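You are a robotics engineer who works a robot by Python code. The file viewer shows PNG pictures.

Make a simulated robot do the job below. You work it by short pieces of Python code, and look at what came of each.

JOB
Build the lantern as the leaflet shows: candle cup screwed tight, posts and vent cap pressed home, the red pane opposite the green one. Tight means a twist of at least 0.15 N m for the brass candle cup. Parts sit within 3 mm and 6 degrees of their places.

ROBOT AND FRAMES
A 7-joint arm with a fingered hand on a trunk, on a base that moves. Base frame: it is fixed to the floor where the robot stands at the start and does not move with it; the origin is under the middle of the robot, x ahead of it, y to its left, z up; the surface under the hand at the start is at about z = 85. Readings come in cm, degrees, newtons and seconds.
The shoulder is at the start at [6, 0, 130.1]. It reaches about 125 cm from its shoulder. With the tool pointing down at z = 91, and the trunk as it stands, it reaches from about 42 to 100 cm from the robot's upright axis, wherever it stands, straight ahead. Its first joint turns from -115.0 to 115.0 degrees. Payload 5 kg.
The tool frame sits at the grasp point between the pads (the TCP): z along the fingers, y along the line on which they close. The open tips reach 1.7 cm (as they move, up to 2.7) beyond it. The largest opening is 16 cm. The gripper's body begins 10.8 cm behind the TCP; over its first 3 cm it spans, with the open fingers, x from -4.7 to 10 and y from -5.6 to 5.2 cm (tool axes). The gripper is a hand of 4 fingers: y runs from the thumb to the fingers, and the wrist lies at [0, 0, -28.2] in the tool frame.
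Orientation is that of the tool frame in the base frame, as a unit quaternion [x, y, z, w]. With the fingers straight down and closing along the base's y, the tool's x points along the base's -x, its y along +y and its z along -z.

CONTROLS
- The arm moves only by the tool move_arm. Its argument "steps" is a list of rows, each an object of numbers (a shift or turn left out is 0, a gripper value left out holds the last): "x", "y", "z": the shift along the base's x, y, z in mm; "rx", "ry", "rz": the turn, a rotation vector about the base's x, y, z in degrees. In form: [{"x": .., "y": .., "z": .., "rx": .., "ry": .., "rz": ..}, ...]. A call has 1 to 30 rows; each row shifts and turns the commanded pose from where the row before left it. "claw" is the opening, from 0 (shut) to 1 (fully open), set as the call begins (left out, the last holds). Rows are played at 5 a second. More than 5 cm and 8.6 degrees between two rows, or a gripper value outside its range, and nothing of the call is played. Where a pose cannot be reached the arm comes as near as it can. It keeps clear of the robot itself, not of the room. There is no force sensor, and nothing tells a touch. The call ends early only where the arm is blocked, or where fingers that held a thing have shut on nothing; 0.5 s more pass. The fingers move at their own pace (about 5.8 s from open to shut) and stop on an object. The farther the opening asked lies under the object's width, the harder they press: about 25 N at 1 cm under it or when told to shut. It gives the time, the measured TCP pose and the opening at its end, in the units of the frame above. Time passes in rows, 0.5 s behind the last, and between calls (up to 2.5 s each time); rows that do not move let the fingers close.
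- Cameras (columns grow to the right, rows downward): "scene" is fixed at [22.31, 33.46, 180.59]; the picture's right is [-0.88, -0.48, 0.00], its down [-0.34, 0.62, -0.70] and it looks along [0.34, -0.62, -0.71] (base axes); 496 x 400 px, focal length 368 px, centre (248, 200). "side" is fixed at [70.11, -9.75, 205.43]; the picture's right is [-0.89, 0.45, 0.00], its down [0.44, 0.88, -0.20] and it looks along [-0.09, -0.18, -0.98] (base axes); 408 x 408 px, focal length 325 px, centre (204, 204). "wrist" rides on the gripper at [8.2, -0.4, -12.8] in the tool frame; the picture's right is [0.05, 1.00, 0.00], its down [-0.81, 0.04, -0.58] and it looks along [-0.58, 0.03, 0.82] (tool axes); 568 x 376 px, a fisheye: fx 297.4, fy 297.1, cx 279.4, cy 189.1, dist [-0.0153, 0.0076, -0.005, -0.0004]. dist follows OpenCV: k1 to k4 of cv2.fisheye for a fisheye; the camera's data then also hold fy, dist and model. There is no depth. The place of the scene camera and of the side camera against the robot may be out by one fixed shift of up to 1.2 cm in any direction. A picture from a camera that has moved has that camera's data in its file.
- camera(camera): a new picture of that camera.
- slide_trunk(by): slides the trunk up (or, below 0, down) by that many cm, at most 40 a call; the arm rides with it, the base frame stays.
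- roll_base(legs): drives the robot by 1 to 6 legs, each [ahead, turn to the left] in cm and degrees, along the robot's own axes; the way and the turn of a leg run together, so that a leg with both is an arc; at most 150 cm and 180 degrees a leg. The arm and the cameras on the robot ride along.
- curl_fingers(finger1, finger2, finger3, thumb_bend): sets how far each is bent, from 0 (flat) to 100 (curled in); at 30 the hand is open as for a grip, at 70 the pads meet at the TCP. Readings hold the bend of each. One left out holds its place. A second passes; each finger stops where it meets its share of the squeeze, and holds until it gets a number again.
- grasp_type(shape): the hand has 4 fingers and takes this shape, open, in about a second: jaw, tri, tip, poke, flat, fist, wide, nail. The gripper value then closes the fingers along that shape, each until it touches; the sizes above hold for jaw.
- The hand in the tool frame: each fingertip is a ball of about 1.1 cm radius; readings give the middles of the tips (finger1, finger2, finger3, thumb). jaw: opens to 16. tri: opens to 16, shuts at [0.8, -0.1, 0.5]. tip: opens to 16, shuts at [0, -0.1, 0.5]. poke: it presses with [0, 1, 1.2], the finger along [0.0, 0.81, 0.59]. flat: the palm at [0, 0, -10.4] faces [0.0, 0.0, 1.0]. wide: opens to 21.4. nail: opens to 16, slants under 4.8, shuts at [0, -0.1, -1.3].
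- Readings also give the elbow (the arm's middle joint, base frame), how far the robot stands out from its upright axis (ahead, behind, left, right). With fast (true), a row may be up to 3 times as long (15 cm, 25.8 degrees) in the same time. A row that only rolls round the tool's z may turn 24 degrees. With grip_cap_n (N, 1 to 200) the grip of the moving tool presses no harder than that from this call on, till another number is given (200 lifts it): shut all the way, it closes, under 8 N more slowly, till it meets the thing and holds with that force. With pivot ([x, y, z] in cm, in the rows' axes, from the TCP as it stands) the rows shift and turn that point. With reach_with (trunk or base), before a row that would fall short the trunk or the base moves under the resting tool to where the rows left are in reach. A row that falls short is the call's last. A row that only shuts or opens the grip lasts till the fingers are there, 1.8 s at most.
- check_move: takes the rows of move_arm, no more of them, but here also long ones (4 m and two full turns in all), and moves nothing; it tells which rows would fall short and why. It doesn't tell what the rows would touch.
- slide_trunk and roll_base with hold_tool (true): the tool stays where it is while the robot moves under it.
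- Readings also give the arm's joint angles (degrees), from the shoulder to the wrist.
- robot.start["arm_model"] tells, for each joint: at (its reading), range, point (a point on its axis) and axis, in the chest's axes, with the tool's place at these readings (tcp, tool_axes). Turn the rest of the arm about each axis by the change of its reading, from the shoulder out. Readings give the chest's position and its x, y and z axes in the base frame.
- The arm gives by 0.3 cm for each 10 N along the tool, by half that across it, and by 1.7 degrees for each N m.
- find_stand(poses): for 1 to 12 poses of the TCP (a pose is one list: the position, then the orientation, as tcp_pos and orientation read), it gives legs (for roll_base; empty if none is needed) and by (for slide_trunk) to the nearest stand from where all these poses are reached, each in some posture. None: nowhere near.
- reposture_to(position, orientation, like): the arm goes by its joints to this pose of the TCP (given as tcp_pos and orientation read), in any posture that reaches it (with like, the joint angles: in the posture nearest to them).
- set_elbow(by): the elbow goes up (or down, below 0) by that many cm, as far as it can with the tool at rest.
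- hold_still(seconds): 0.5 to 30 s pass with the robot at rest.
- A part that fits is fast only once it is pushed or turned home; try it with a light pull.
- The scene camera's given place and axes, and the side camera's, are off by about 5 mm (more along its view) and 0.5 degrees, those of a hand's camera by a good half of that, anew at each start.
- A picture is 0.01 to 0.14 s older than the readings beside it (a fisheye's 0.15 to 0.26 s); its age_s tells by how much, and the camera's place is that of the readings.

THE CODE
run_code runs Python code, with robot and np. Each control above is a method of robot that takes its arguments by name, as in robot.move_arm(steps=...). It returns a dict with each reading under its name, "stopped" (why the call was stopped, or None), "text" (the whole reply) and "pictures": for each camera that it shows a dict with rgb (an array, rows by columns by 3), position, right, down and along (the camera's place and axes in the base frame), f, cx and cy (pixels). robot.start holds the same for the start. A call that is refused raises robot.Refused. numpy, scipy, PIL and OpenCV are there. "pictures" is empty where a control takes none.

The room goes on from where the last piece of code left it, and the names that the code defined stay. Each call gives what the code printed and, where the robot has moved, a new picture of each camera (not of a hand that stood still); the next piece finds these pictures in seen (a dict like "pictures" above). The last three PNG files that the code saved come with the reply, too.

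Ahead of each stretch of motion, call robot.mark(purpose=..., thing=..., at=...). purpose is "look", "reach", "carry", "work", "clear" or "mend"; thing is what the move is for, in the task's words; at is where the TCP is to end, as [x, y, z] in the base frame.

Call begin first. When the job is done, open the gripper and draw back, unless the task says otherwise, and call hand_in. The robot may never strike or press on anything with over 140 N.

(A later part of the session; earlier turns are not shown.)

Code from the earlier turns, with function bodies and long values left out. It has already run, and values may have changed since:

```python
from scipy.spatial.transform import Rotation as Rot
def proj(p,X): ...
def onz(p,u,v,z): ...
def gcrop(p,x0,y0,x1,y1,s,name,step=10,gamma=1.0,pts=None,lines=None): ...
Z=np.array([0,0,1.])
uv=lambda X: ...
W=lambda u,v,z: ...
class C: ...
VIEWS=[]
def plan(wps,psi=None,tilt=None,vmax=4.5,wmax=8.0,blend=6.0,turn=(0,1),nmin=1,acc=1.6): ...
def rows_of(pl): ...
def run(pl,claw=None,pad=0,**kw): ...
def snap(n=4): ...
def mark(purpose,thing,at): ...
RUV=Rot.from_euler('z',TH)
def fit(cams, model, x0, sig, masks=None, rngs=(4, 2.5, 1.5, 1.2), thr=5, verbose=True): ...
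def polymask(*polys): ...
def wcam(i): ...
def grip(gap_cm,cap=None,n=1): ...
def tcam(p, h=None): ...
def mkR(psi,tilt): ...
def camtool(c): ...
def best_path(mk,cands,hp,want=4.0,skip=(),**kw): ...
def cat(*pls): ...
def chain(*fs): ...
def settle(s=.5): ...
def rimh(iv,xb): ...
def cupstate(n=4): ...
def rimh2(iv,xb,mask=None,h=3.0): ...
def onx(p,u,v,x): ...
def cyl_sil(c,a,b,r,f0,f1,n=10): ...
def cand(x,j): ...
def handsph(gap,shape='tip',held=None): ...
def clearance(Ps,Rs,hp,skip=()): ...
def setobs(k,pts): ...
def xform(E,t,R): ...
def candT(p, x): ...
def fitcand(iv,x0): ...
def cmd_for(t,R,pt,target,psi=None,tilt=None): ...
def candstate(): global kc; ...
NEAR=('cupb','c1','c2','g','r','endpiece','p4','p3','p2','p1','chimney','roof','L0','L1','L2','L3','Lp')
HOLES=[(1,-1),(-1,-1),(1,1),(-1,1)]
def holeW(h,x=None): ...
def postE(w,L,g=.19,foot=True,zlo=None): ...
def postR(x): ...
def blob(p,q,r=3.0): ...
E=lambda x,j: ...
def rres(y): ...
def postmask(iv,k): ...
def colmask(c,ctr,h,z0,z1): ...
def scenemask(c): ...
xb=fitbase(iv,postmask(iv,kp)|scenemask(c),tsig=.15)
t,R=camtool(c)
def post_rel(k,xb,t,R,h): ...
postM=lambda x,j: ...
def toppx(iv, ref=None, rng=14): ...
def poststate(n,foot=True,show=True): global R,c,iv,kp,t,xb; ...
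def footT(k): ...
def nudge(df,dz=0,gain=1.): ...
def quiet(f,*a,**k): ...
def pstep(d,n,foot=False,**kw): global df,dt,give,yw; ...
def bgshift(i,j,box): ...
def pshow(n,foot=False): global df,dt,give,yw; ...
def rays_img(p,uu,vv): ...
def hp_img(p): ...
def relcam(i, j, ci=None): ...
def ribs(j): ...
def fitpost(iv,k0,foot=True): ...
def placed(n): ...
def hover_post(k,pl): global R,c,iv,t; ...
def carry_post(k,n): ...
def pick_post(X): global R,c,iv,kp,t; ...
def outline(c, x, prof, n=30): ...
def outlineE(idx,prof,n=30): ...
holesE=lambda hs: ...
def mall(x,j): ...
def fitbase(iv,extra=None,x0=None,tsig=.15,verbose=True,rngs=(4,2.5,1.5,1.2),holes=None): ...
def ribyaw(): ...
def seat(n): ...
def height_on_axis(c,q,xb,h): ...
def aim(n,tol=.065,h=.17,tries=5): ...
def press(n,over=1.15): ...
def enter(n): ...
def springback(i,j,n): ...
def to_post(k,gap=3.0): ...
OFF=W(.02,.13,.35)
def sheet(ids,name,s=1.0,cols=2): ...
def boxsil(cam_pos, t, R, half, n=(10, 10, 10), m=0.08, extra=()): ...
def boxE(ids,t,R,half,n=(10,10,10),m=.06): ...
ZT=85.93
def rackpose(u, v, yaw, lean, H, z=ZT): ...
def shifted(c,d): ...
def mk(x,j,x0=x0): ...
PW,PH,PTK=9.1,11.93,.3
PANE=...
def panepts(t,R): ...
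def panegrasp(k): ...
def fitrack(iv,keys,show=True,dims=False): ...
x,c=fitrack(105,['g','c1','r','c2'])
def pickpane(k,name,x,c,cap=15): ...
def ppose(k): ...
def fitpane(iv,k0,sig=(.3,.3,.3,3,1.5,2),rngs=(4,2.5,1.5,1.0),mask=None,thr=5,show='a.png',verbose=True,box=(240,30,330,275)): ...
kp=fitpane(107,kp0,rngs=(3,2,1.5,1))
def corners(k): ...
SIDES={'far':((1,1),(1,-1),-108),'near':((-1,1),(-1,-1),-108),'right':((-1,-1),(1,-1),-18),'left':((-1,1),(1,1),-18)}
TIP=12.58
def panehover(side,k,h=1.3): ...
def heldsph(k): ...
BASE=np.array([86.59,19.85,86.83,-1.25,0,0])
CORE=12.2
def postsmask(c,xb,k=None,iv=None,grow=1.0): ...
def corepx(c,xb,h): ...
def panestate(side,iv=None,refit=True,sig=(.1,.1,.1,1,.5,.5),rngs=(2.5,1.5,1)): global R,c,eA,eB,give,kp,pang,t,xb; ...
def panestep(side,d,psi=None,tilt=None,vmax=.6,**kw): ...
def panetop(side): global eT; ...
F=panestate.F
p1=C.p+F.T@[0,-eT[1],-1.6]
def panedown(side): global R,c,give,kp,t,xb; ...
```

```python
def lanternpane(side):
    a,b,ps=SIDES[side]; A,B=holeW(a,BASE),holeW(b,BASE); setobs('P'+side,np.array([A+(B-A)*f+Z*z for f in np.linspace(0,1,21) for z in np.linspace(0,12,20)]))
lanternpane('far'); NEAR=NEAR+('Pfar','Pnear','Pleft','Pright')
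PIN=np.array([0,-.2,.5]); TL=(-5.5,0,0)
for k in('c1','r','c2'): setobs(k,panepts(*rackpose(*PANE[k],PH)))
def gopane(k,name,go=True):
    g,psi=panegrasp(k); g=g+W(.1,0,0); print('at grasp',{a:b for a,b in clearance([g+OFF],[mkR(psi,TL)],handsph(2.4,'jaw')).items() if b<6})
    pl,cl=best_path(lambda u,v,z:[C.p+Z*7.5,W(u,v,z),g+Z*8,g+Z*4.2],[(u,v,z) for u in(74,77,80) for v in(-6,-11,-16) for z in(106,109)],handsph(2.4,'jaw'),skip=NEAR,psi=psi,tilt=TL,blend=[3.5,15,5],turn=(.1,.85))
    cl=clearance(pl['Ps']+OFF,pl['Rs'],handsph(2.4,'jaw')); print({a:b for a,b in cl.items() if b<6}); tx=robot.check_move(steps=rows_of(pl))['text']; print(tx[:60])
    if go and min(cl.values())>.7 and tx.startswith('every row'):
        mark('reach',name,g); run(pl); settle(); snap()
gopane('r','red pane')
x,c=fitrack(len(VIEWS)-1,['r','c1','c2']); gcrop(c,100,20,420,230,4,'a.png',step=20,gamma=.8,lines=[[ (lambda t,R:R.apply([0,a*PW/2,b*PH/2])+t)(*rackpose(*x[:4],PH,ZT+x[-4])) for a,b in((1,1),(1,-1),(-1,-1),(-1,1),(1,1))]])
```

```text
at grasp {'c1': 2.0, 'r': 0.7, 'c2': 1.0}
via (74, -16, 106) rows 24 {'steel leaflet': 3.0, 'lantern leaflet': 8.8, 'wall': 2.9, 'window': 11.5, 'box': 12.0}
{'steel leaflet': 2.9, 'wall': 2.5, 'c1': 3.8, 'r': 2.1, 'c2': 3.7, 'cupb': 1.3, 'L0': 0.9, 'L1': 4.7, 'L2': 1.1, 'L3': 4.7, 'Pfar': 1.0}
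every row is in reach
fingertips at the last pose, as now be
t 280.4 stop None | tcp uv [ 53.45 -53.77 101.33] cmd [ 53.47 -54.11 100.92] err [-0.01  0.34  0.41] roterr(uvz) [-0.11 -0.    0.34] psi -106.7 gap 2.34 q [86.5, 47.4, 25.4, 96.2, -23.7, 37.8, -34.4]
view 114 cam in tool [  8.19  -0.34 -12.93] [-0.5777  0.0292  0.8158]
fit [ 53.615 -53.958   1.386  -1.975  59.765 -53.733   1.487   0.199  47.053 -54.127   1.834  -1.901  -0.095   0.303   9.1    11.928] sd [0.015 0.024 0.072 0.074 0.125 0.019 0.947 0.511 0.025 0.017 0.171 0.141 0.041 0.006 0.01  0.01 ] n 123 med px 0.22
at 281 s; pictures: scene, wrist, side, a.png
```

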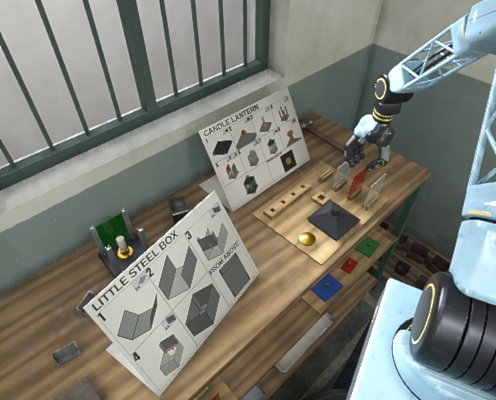

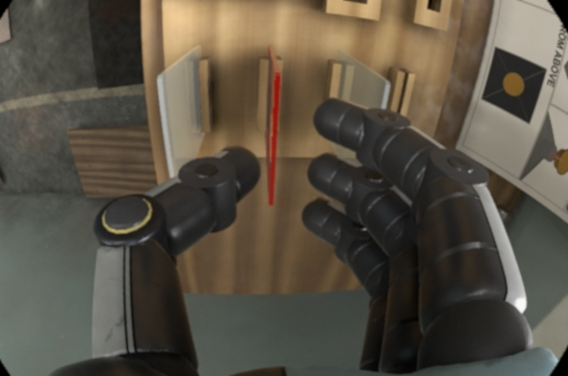

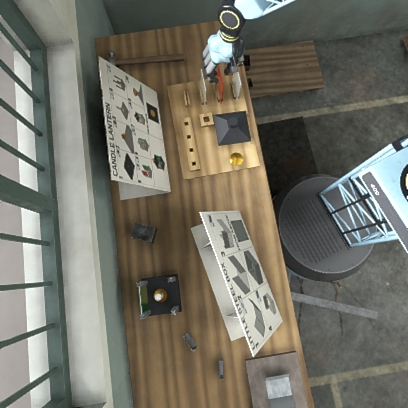

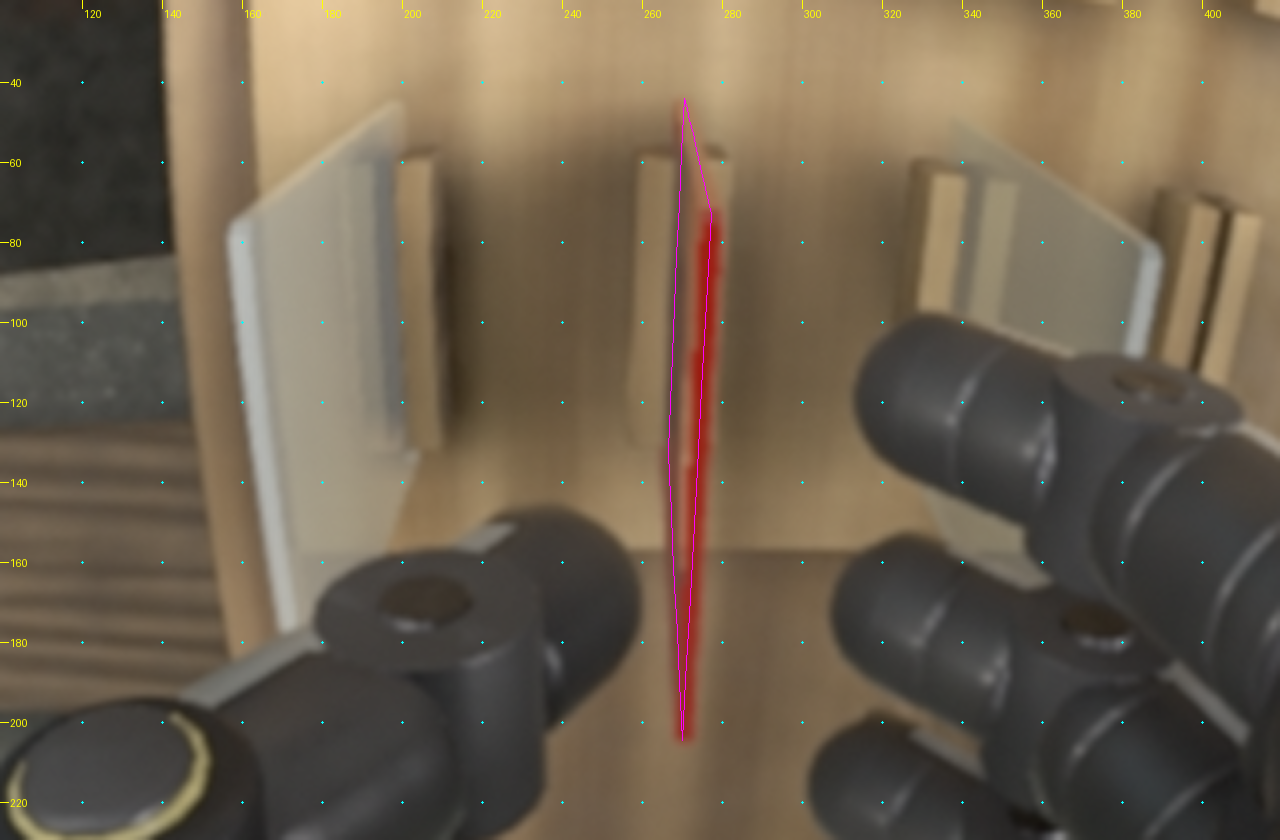

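```python
PANE['r']=list(x[:4]); PANE['c2']=[47.05,-54.12,1.6,-1.85]
pickpane('r','red pane',x,c)
kp0=fitpane(len(VIEWS)-1,[0,-.07,-.9,4.8,-.3,0],show='b.png',rngs=(3,2,1.5,1))
assert .02<C.last['finger_gap']<.5 and abs(kp0[2]+.9)<.4
mark('carry','red pane',W(81.6,19.8,97.5))
run(plan([C.p+Z*4],vmax=1.5,acc=.8)); settle(); snap(6)
kp=fitpane(len(VIEWS)-1,kp0,rngs=(3,2,1.5,1)); setobs('r',None)
```

```text
move [ 0.15 -0.15 -4.31]
t 282.2 stop None | tcp uv [ 53.56 -53.87  96.92] cmd [ 53.62 -54.27  96.61] err [-0.06  0.4   0.31] roterr(uvz) [-0.11 -0.    0.34] psi -106.7 gap 2.34 q [85.1, 50.9, 23.3, 95.6, -24.7, 34.5, -33.9]
t 284.2 stop None | tcp uv [ 53.58 -53.9   96.88] cmd [ 53.62 -54.27  96.61] err [-0.04  0.36  0.27] roterr(uvz) [-0.11 -0.    0.34] psi -106.7 gap 0.01 q [85.1, 51.0, 23.3, 95.5, -24.7, 34.6, -33.9]
bend [70.0, 70.0, 70.0, 70.0] tips [[3.03, 0.88, 0.7], [0.01, 1.04, 0.63], [-2.95, 1.02, 0.77], [0.07, -1.16, 0.38]]
view 115 cam in tool [  8.07  -0.37 -12.89] [-0.5767  0.0283  0.8165]
0.01 [[3.03, 0.88, 0.7], [0.01, 1.04, 0.63], [-2.95, 1.02, 0.77], [0.07, -1.16, 0.38]]
fit [ 0.116 -0.128 -1.139  3.168 -0.114 -0.543] sd [0.081 0.014 0.255 0.087 0.275 0.083] n 64 med px 0.29
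Traceback (most recent call last):
  File "code118", line 4, in <module>
    assert .02<C.last['finger_gap']<.5 and abs(kp0[2]+.9)<.4
           ^^^^^^^^^^^^^^^^^^^^^^^^^^^^^^^^^^^^^^^^^^^^^^^^^
AssertionError
at 285 s; pictures: scene, wrist, side, b.png
```

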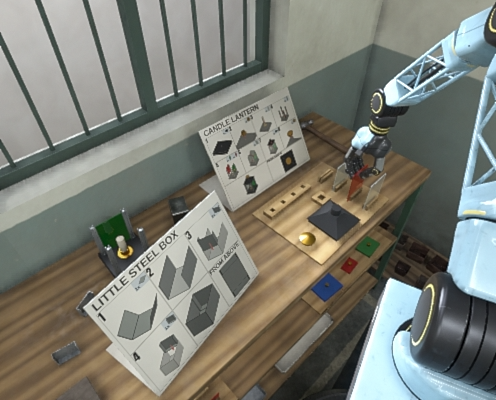

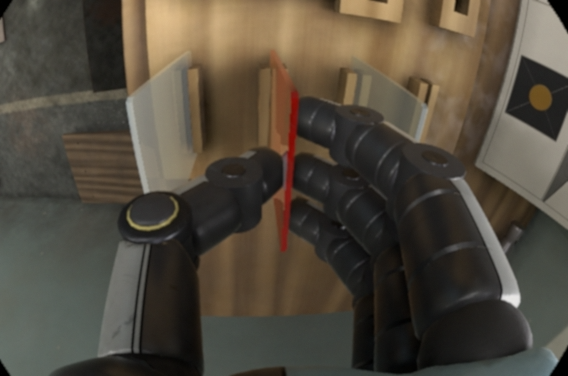

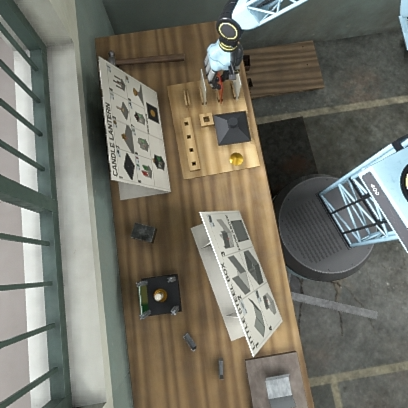

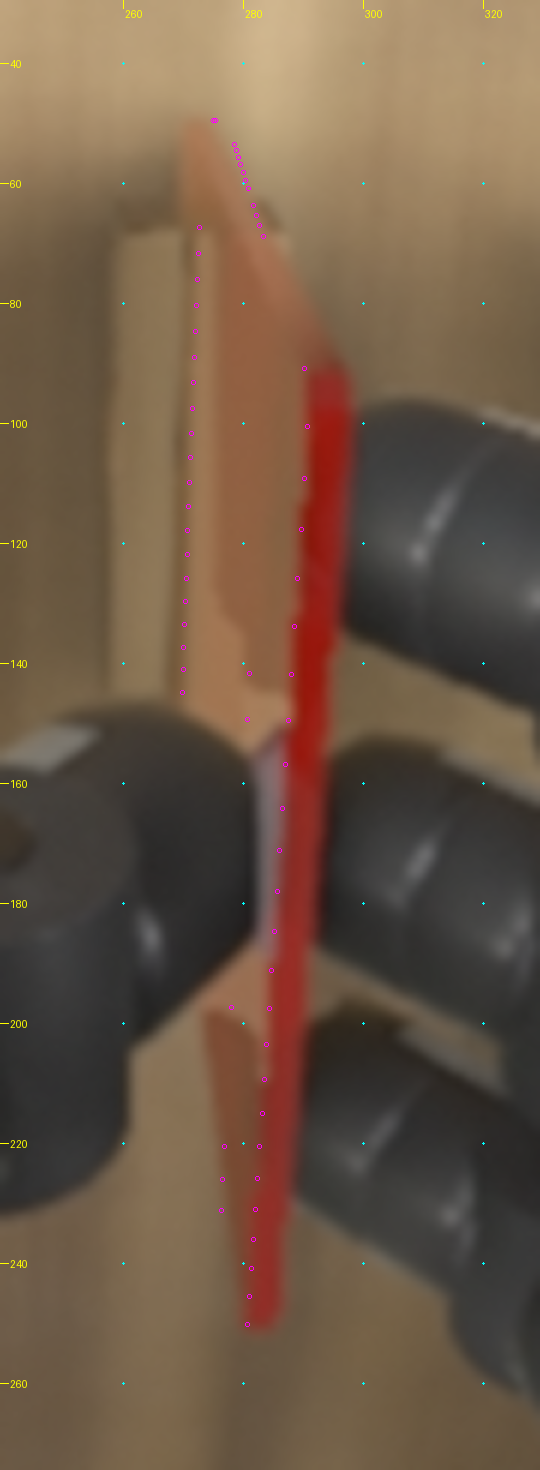

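```python
def fitpane_ms(iv,k0,dys=(-.3,-.15,0,.15,.3),das=(-1,0,1),show='a.png',**kw):
    best=None; p=tcam(VIEWS[iv])
    for dy in dys:
        for da in das:
            k=fitpane(iv,np.array(k0,float)+[0,dy,0,da+dy*4.8,0,0],rngs=(3,2,1.5,1),show=None,verbose=False,**kw)
            e,n,ok=fit.D[0]; sc=(np.abs(((proj(p,fitpane.pts)-e[ok])*n[ok]).sum(1))<.5).sum()
            if best is None or sc>best[0]: best=(sc,k)
    print('score',best[0]); return fitpane(iv,best[1],rngs=(2.5,1.5,1),show=show,**kw)
kp0=fitpane_ms(115,[.1,0,-.9,4.8,-.3,0],show='b.png')
mark('carry','red pane',W(81.6,19.8,97.5))
run(plan([C.p+Z*4],vmax=1.5,acc=.8)); settle(); snap(6)
kp=fitpane_ms(len(VIEWS)-1,kp0,dys=(-.1,0,.1)); setobs('r',None)
```

```text
score 87
fit [ 0.055  0.185 -0.905  5.797  0.236 -0.446] sd [0.017 0.003 0.02  0.034 0.098 0.058] n 99 med px 0.21
t 286.0 stop None | tcp uv [ 53.93 -54.11 100.86] cmd [ 53.62 -54.27 100.61] err [0.31 0.15 0.25] roterr(uvz) [-0.21  0.06  0.41] psi -106.7 gap 0.01 q [86.0, 47.9, 24.6, 95.4, -23.1, 37.6, -35.0]
view 116 cam in tool [  8.05  -0.64 -12.93] [-0.5775  0.0315  0.8158]
score 83
fit [ 0.141  0.17  -0.967  5.949  0.29  -1.204] sd [0.013 0.003 0.019 0.032 0.081 0.057] n 97 med px 0.22
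at 287 s; pictures: scene, wrist, side, b.png, a.png
```

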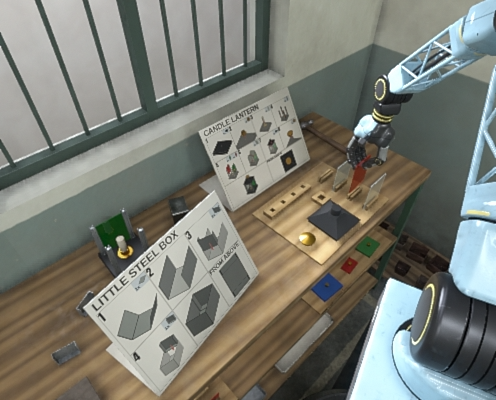

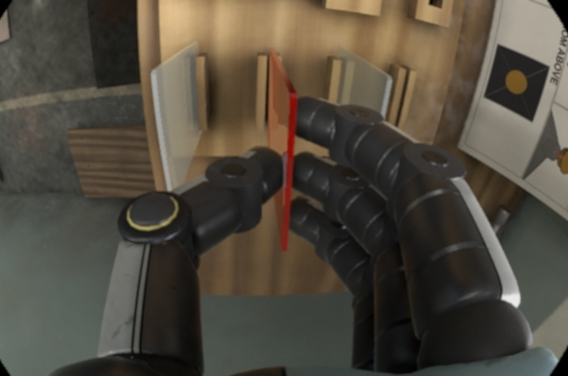

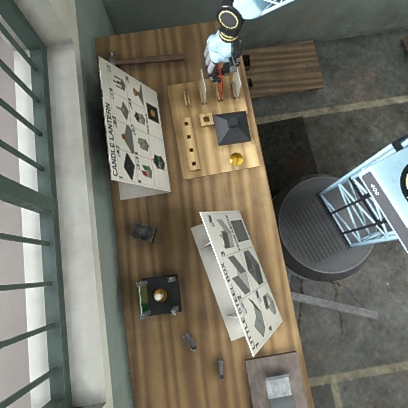

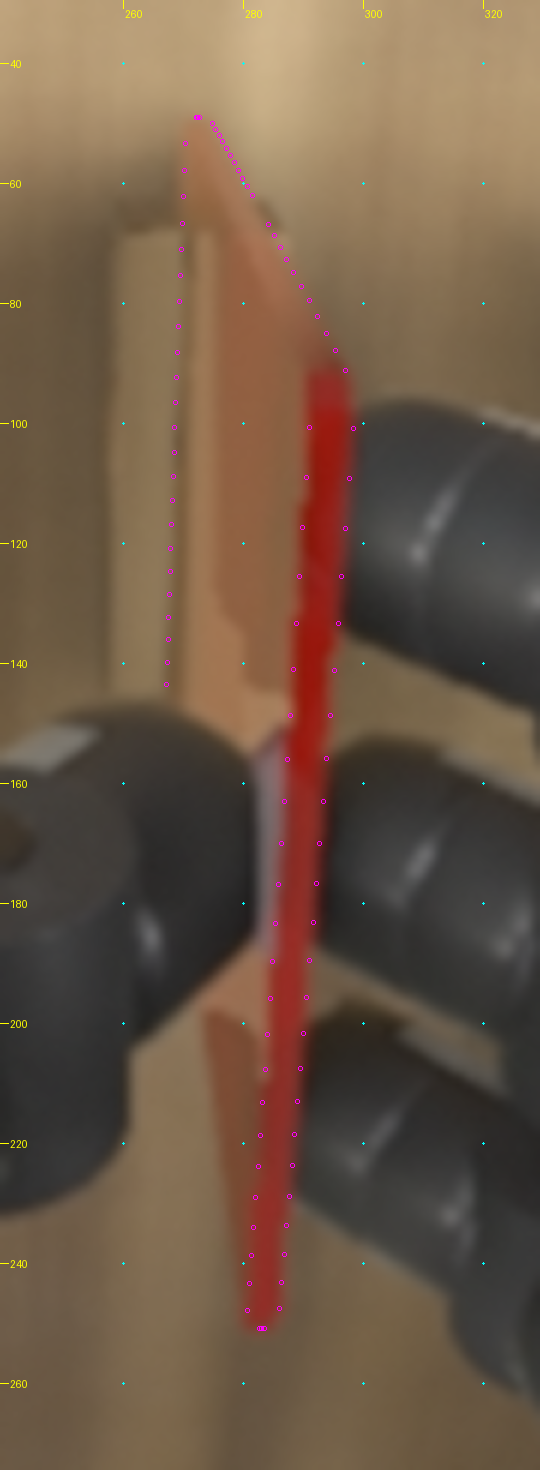

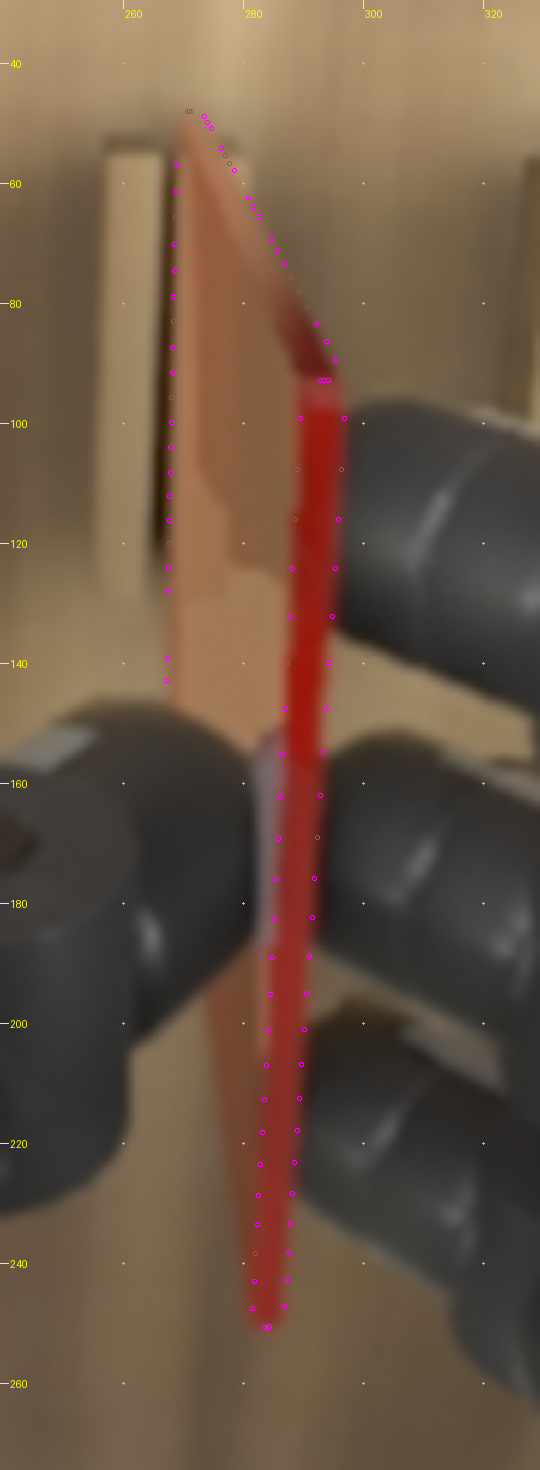

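```python
OFF=W(.03,.25,.4); BASE=np.array([86.56,19.82,86.83,-1.25,0,0])
def panehover(side,k,h=1.1):
    a,b,ps=SIDES[side]; M=(holeW(a,BASE)+holeW(b,BASE))/2+Z*(TIP+h); psi=ps+BASE[3]+k[5]; tl=(-k[3],-(.5*k[4]+.05),0)
    return M-mkR(psi,tl).apply(corners(k)[:2].mean(0))-OFF,psi,tl
def carrypane(side,name,go=True):
    g,psi,tl=panehover(side,kp); print(uv(g),psi,tl); LAN=('L0','L1','L2','L3','cupb','Pfar','Pnear','Pleft','Pright')
    pl,cl=best_path(lambda z0,u,v,z:[C.p+W(0,3,z0),W(u,v,z),g+W(-.3,-1.5,3.2),g],[(z0,u,v,z) for z0 in(5,7,9) for u in(76,79,82) for v in(-6,-12) for z in(113,115)],heldsph(kp),want=4.5,skip=LAN,psi=psi,tilt=tl,blend=[5,15,4],acc=1.2,turn=(.15,.85))
    cl=clearance(pl['Ps']+OFF,pl['Rs'],heldsph(kp)); print({a:b for a,b in cl.items() if b<7}); tx=robot.check_move(steps=rows_of(pl))['text']; print(tx[:22])
    if go and min(cl.values())>.9 and min(b for a,b in cl.items() if a not in LAN)>3 and tx.startswith('every row'):
        mark('carry',name,g-Z*13.8); run(pl); settle(); snap(6); return True
if carrypane('near','red pane'): kp=fitpane_ms(len(VIEWS)-1,kp,dys=(0,),show=None); panestate('near'); gcrop(c,200,0,440,200,5,'a.png',step=20,gamma=.7,pts=np.vstack([fitbase.pts,R.apply(fitpane.pts)+t]))
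```

```text
[ 81.46  19.53 111.06] -110.45381637334243 (np.float64(-5.949453599038642), np.float64(-0.1949871771594135), 0)
via (9, 76, -6, 115) rows 23 {'steel leaflet': 4.4, 'lantern leaflet': 12.0, 'wall': 12.0, 'window': 12.0, 'box': 12.0, 'endpiece': 12.0, 'chimney': 7.2, 'c1': 2.7, 'c2': 6.5, 'roof': 8.0}
{'steel leaflet': 4.7, 'c1': 3.0, 'c2': 4.8, 'roof': 5.6, 'cupb': 6.1, 'L1': 1.1, 'L3': 1.1}
every row is in reach
at 287 s; pictures: scene, wrist, side
```

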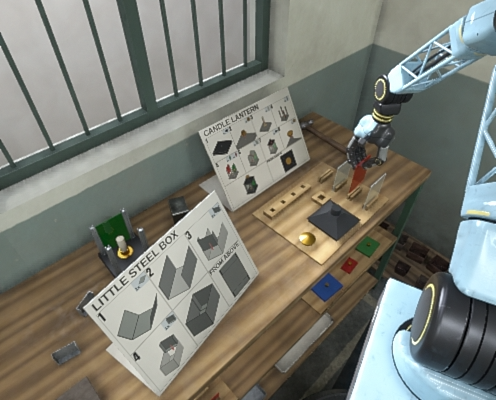

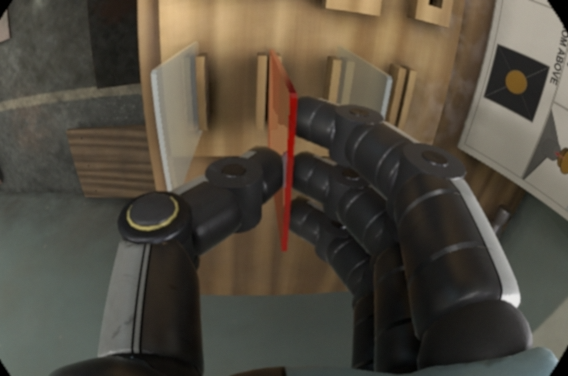

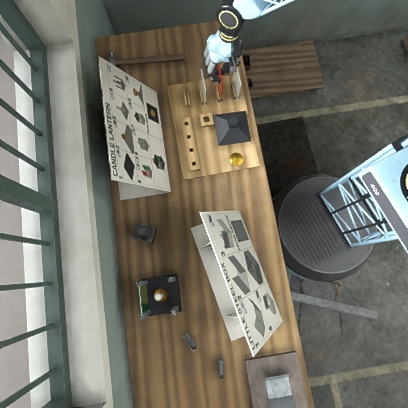

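```python
def carrypane(side,name,go=True):
    g,psi,tl=panehover(side,kp); print(uv(g),psi,tl); LAN=('L0','L1','L2','L3','cupb','Pfar','Pnear','Pleft','Pright')
    pl,cl=best_path(lambda z0,u,v,z:[C.p+W(0,4.5,z0),W(u,v,z),g+W(-.3,-1.5,3.2),g],[(z0,u,v,z) for z0 in(5,7,9) for u in(76,79,82) for v in(-6,-12) for z in(113,115)],heldsph(kp),want=4.5,skip=LAN,psi=psi,tilt=tl,blend=[5,15,4],acc=1.2,turn=(.15,.85))
    cl=clearance(pl['Ps']+OFF,pl['Rs'],heldsph(kp)); print({a:b for a,b in cl.items() if b<7}); tx=robot.check_move(steps=rows_of(pl))['text']; print(tx[:22])
    if go and min(cl.values())>.9 and min(b for a,b in cl.items() if a not in LAN)>2.6 and tx.startswith('every row'):
        mark('carry',name,g-Z*13.8); run(pl); settle(); snap(6); return True
if carrypane('near','red pane'): kp=fitpane_ms(len(VIEWS)-1,kp,dys=(0,),show=None); panestate('near'); gcrop(c,200,0,440,200,5,'a.png',step=20,gamma=.7,pts=np.vstack([fitbase.pts,R.apply(fitpane.pts)+t]))
```

```text
[ 81.46  19.53 111.06] -110.45381637334243 (np.float64(-5.949453599038642), np.float64(-0.1949871771594135), 0)
via (9, 76, -6, 115) rows 23 {'steel leaflet': 4.4, 'lantern leaflet': 12.0, 'wall': 12.0, 'window': 12.0, 'box': 12.0, 'endpiece': 12.0, 'chimney': 6.6, 'c1': 3.1, 'c2': 6.5, 'roof': 7.3}
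{'steel leaflet': 4.7, 'chimney': 6.8, 'c1': 3.4, 'c2': 4.7, 'roof': 5.5, 'cupb': 6.1, 'L1': 1.1, 'L3': 1.1}
every row is in reach

t 291.5 stop None | tcp uv [ 81.52  19.94 111.36] cmd [ 81.46  19.53 111.06] err [0.06 0.41 0.3 ] roterr(uvz) [ 0.07 -0.26 -0.03] psi -110.5 gap 0.01 q [18.9, 43.8, 23.9, 87.1, -25.4, 48.4, 34.9]
view 117 cam in tool [  8.04  -0.31 -12.89] [-0.5764  0.029   0.8167]
score 74
fit [ 0.156  0.143 -0.983  5.702  0.321 -1.956] sd [0.011 0.003 0.019 0.033 0.074 0.058] n 98 med px 0.24
fit [ 0.157  0.143 -0.985  5.7    0.329 -1.958] sd [0.01  0.003 0.019 0.033 0.073 0.058] n 98 med px 0.24
fit [86.586 19.813 86.83  -1.312  0.001  0.003] sd [0.008 0.01  0.15  0.079 0.15  0.15 ] n 80 med px 0.1
post (1, -1) [372.8 155.8] top off axis [ 0.97 -0.97]
post (1, 1) [381.9  49.1] top off axis [-0.04  0.03]
post (-1, 1) [268.2  41.5] top off axis [-0.01 -0.01]
corner by camera (along,across,above core) [0.12 0.09 1.43] other [ 0.42 -0.09  1.41] top leans [-0.12 -0.58] give [0.09 0.33 0.33]
at 292 s; pictures: scene, wrist, side, b.png, a.png
```

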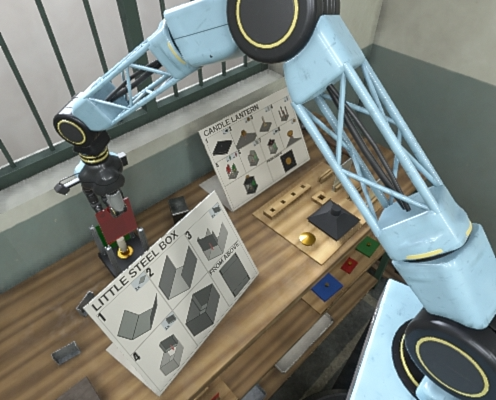

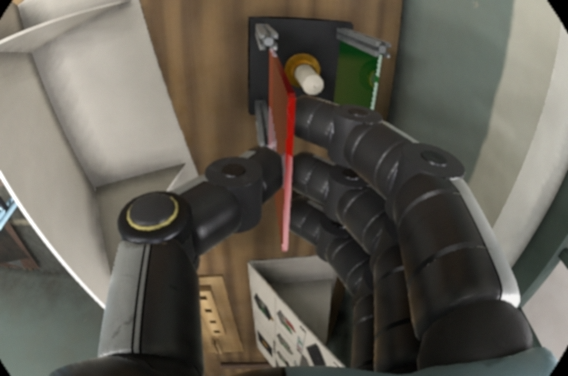

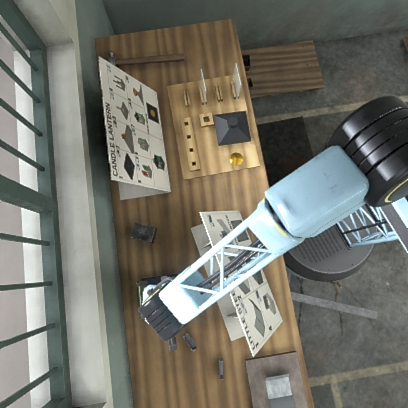

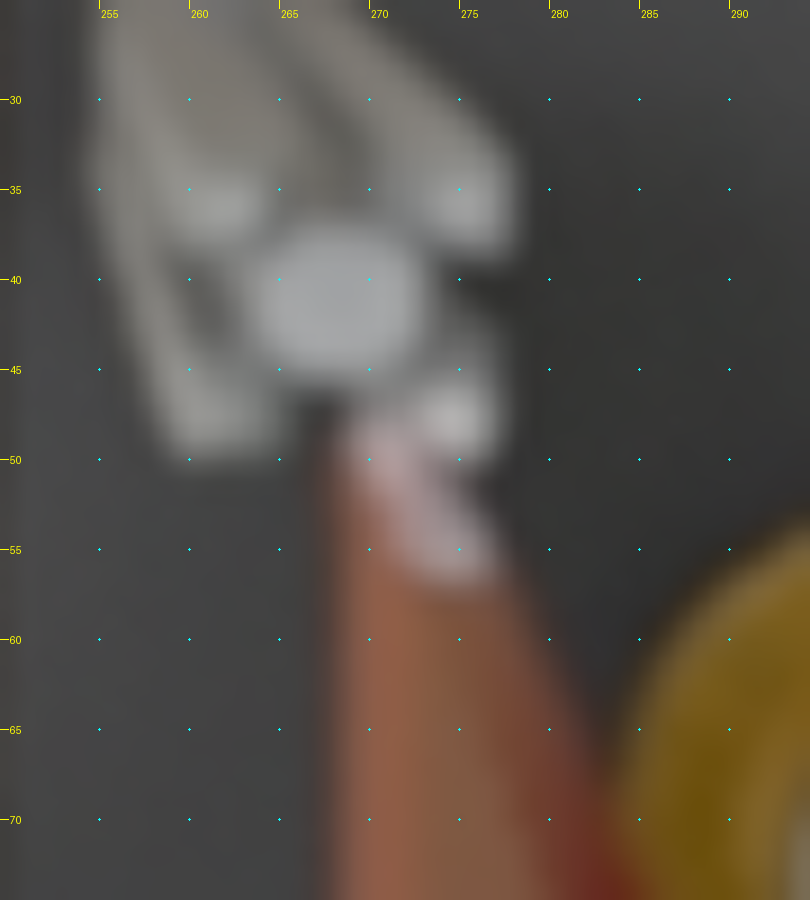

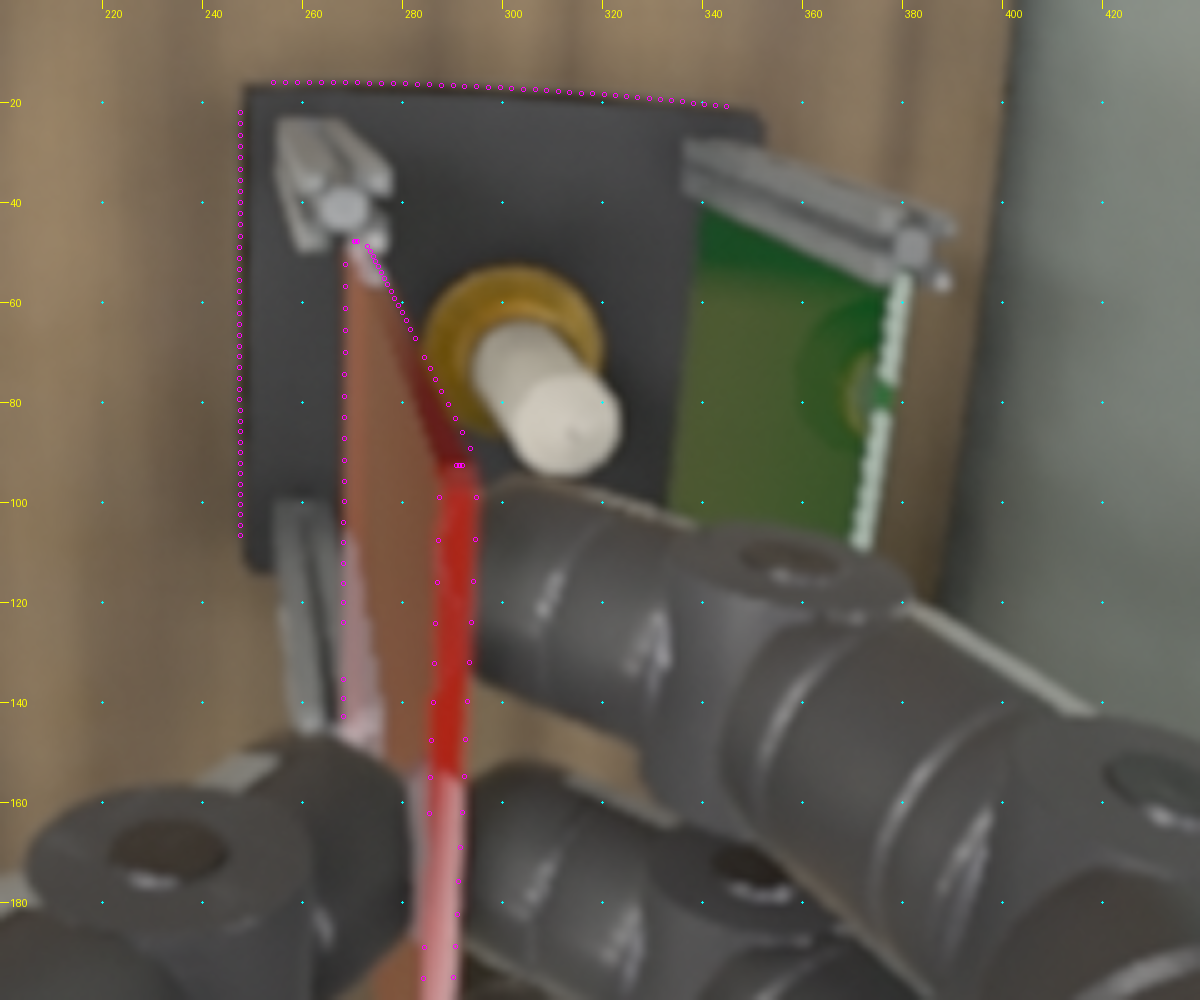

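```python
def panestate(side,iv=None,refit=True,sig=(.1,.1,.1,1,.5,.5),rngs=(2.5,1.5,1)):
    global kp,xb,c,t,R,eA,eB,pang,give
    iv=len(VIEWS)-1 if iv is None else iv; c=wcam(iv); t,R=camtool(c)
    if refit: kp=fitpane(iv,kp,sig=sig,rngs=rngs,show=None)
    xb=fitbase(iv,extra=postsmask(c,BASE,kp,iv),holes=[])
    a,b,ps=SIDES[side]; RB=RUV*Rot.from_euler('z',xb[3],degrees=True); tops={}
    for h in HOLES:
        if h==b: continue
        q=corepx(c,xb,h); T=onz(c,*q,xb[2]+CORE); o=RB.inv().apply(T-holeW(h,xb))[:2]
        if np.abs(o).max()<.2: tops[h]=T; print('post',h,q.round(1),'top off axis',o.round(2))
    if a not in tops: print('near post not found'); tops[a]=holeW(a,xb)+Z*CORE
    ex=holeW(a,xb)-holeW(b,xb); ex/=np.linalg.norm(ex); F=np.array([ex,np.cross(-Z,ex),Z])   # along the tool's x and y, and up
    K=R.apply(corners(kp))+t; A=tops[a]; B=holeW(b,xb)+Z*CORE+np.mean([tops[h]-holeW(h,xb) for h in tops],0)*[1,1,0]
    eA=F@(K[0]-A)+[5-PW/2,0,0]; eB=F@(K[1]-B)-[5-PW/2,0,0]; up=F@(K[2]-K[0]); pang=np.degrees(up[:2]/up[2]); give=t-C.p+W(*BASE[:3])-W(*xb[:3])
    print('corner by camera (along,across,above core)',eA.round(2),'other',eB.round(2),'top leans',pang.round(2),'give',uv(give)); panestate.F=F
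    x0=int(np.clip(proj(c,W(*xb[:3])+Z*6)[0]-110,0,340))
    gcrop(c,x0,0,x0+220,180,5,'a.png',step=20,gamma=.7,pts=np.vstack([fitbase.pts,R.apply(fitpane.pts)+t,list(tops.values())]))
    gcrop(c,250,25,295,75,14,'b.png',step=5,gamma=.7)
def dyaw(): return np.degrees((eA[1]-eB[1])/PW)
panestate('near'); print(dyaw())
e=(eA+eB)/2; panestep('near',[-e[0],-e[1],.5-e[2]],psi=C.psi+dyaw())
```

```text
fit [ 0.155  0.143 -0.985  5.701  0.324 -1.955] sd [0.01  0.003 0.019 0.033 0.073 0.058] n 98 med px 0.24
fit [86.586 19.813 86.83  -1.312  0.001  0.003] sd [0.008 0.01  0.15  0.079 0.15  0.15 ] n 80 med px 0.1
post (1, 1) [381.9  49.1] top off axis [-0.04  0.03]
post (-1, 1) [268.2  41.5] top off axis [-0.01 -0.01]
corner by camera (along,across,above core) [0.12 0.09 1.43] other [0.1  0.24 1.41] top leans [-0.12 -0.57] give [0.09 0.33 0.33]
-0.9253951380386771
cmd [ 81.29  19.43 110.14] read give [0.05 0.22 0.36]
fit [ 0.123  0.155 -0.849  5.771  0.381 -1.878] sd [0.01  0.003 0.023 0.032 0.087 0.055] n 100 med px 0.23
fit [86.512 19.759 86.83  -1.299 -0.    -0.001] sd [0.008 0.009 0.15  0.077 0.15  0.15 ] n 80 med px 0.1
post (1, 1) [388.1  48. ] top off axis [-0.02  0.01]
post (-1, 1) [270.7  40.4] top off axis [-0.01  0.03]
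corner by camera (along,across,above core) [-0.11 -0.02  0.42] other [-0.1  -0.03  0.39] top leans [-0.2  -0.44] give [0.07 0.27 0.37]
at 294 s; pictures: scene, wrist, side, a.png, b.png
```

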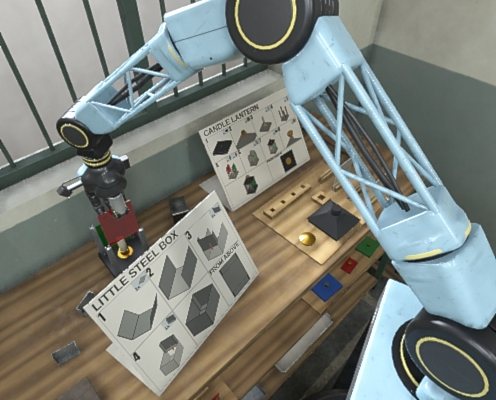

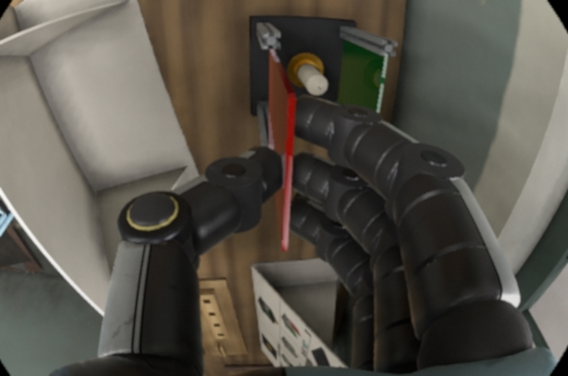

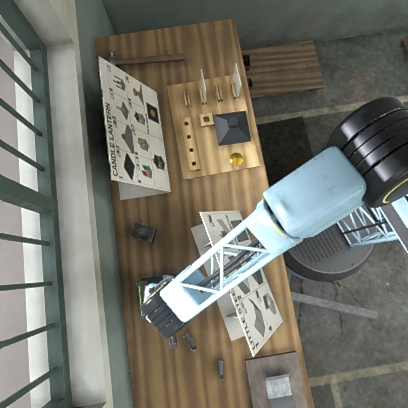

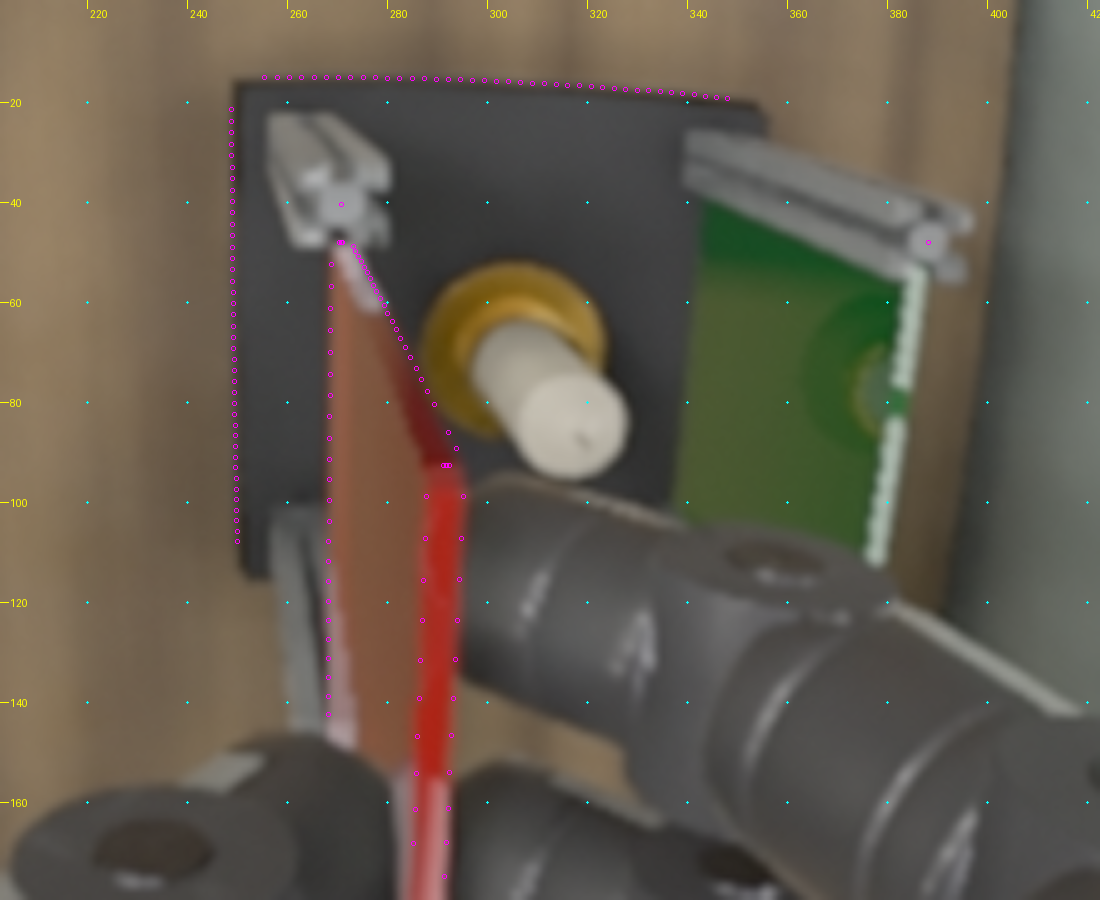

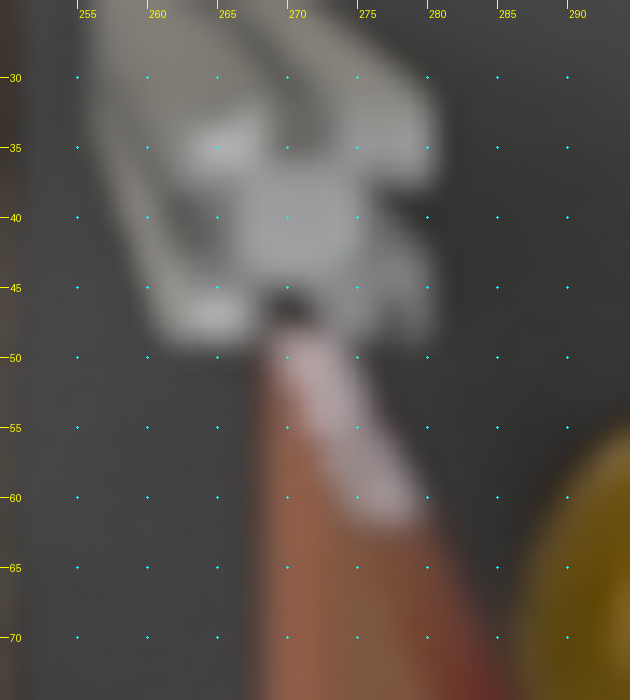

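```python
def paneenter(side):
    e=(eA+eB)/2; F=panestate.F; p1=C.p+F.T@[-e[0],-e[1],.18-e[2]]
    quiet(run,plan([p1,p1-Z*.9],vmax=.25,acc=.6,blend=.03)); settle(); quiet(snap,6); print('cmd',uv(C.p),'read give',uv(np.array(C.last['tcp_pos'])-C.p)); panestate(side); panetop(side)
paneenter('near')
```

```text
cmd [ 81.32  19.53 109.01] read give [0.13 0.34 0.32]
fit [ 0.085  0.163 -0.71   5.875  0.65  -1.903] sd [0.01  0.003 0.021 0.033 0.069 0.057] n 98 med px 0.22
fit [86.531 19.759 86.83  -1.24  -0.001 -0.004] sd [0.007 0.01  0.15  0.072 0.15  0.15 ] n 80 med px 0.02
post (-1, 1) [271.   43.6] top off axis [-0.01  0.04]
corner by camera (along,across,above core) [ 0.02  0.03 -0.77] other [ 0.03  0.04 -0.84] top leans [-0.45 -0.32] give [0.11 0.29 0.42]
top middle (along,across,above plate) [-0.03 -0.04 23.32] ends across -0.04 -0.04
at 295 s; pictures: scene, wrist, side, a.png, b.png
```

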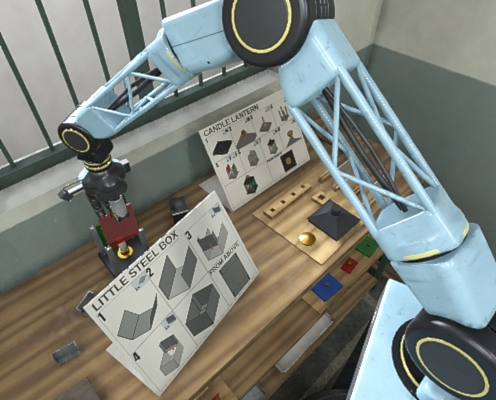

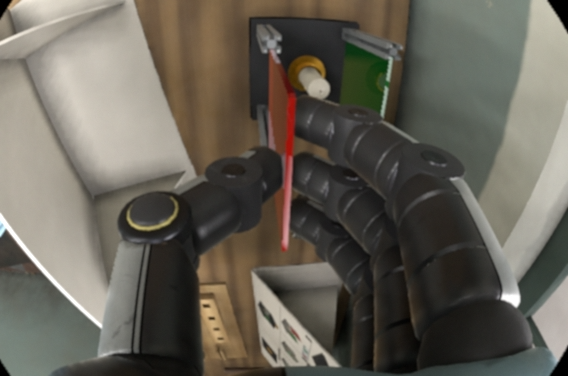

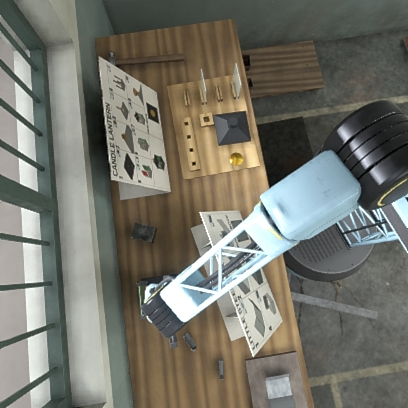

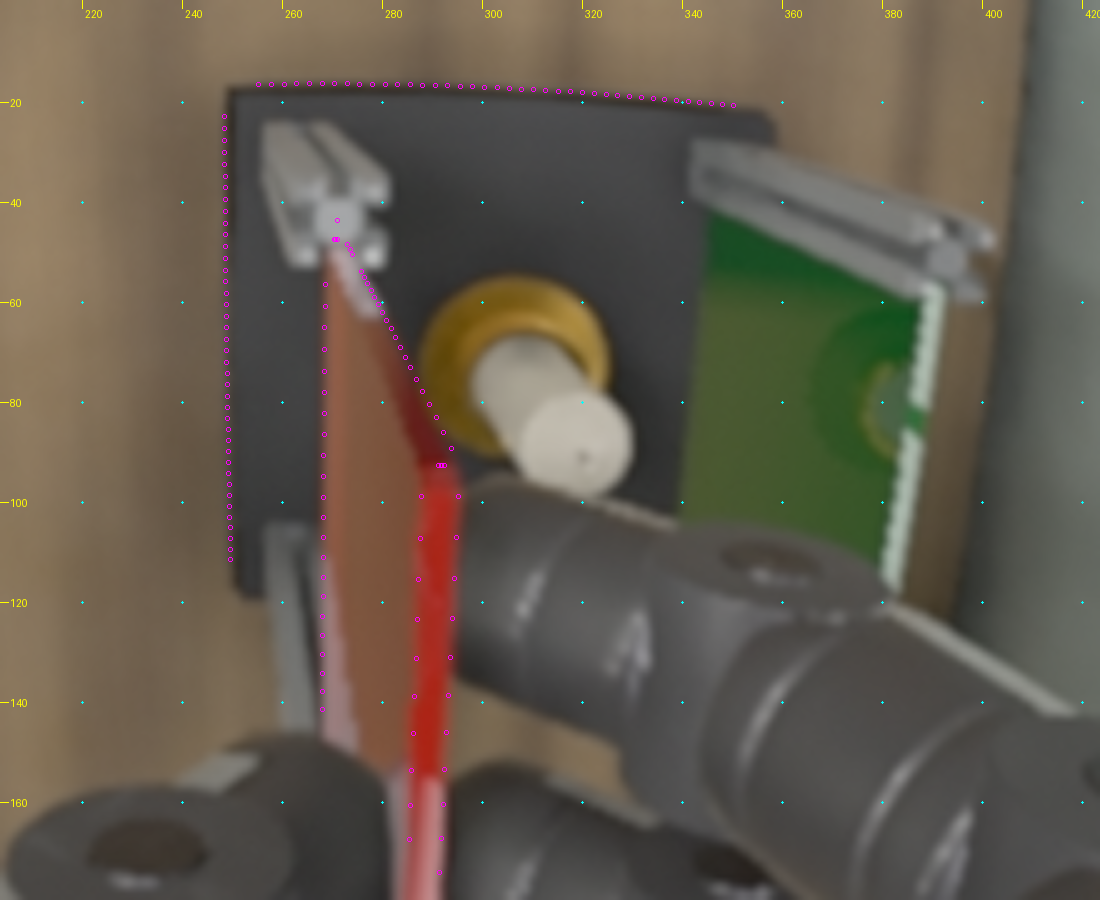

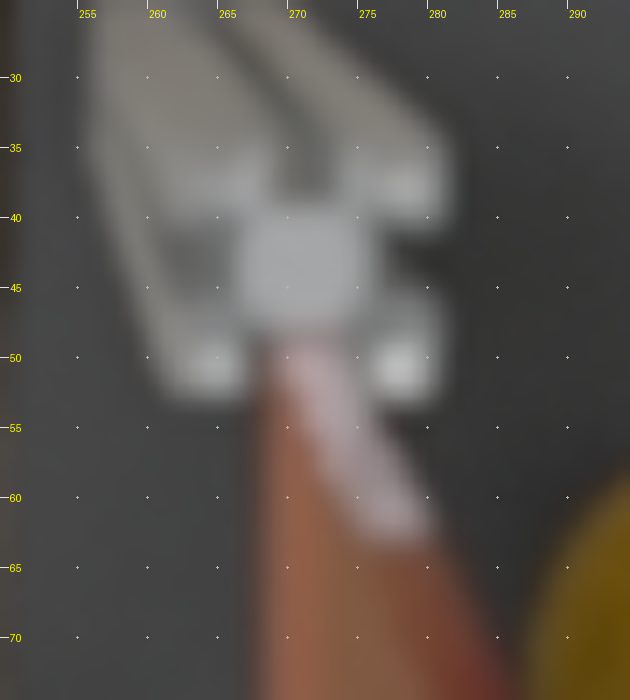

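```python
def paneslide(side,zend=97.3):
    F=panestate.F; p1=C.p+F.T@[-eT[0],-eT[1],-1.6]; p2=p1.copy(); p2[2]=zend
    run(plan([p1,p2],vmax=1.1,acc=.4,blend=.5)); settle(); snap(6); panedown(side)
    x0=int(np.clip(proj(c,W(*xb[:3])+Z*6)[0]-150,0,260)); gcrop(c,x0,10,x0+300,290,4,'a.png',step=20,gamma=.7,pts=np.vstack([fitbase.pts,R.apply(fitpane.pts)+t]))
kp[0]=.15; kp[2]=-.97; kp[4]=.3; paneslide('near')
```

```text
t 298.4 stop None | tcp uv [81.45 19.77 97.73] cmd [81.36 19.56 97.3 ] err [0.09 0.21 0.43] roterr(uvz) [-0.06 -0.28  0.16] psi -111.4 gap 0.01 q [16.1, 53.1, 19.2, 88.1, -29.1, 37.9, 38.8]
view 120 cam in tool [  8.19  -0.29 -12.95] [-0.5744  0.0302  0.818 ]
fit [ 0.321  0.124 -1.434  5.729  0.252 -1.98 ] sd [0.014 0.003 0.028 0.039 0.147 0.065] n 64 med px 0.11
fit [86.581 19.776 86.83  -1.315 -0.002 -0.01 ] sd [0.006 0.011 0.15  0.057 0.15  0.15 ] n 75 med px 0.1
give [0.1  0.25 0.51]
top middle (along,across,above plate) [ 0.2  -0.12 12.42] ends across -0.12 -0.12
at 299 s; pictures: scene, wrist, side, b.png, a.png
```

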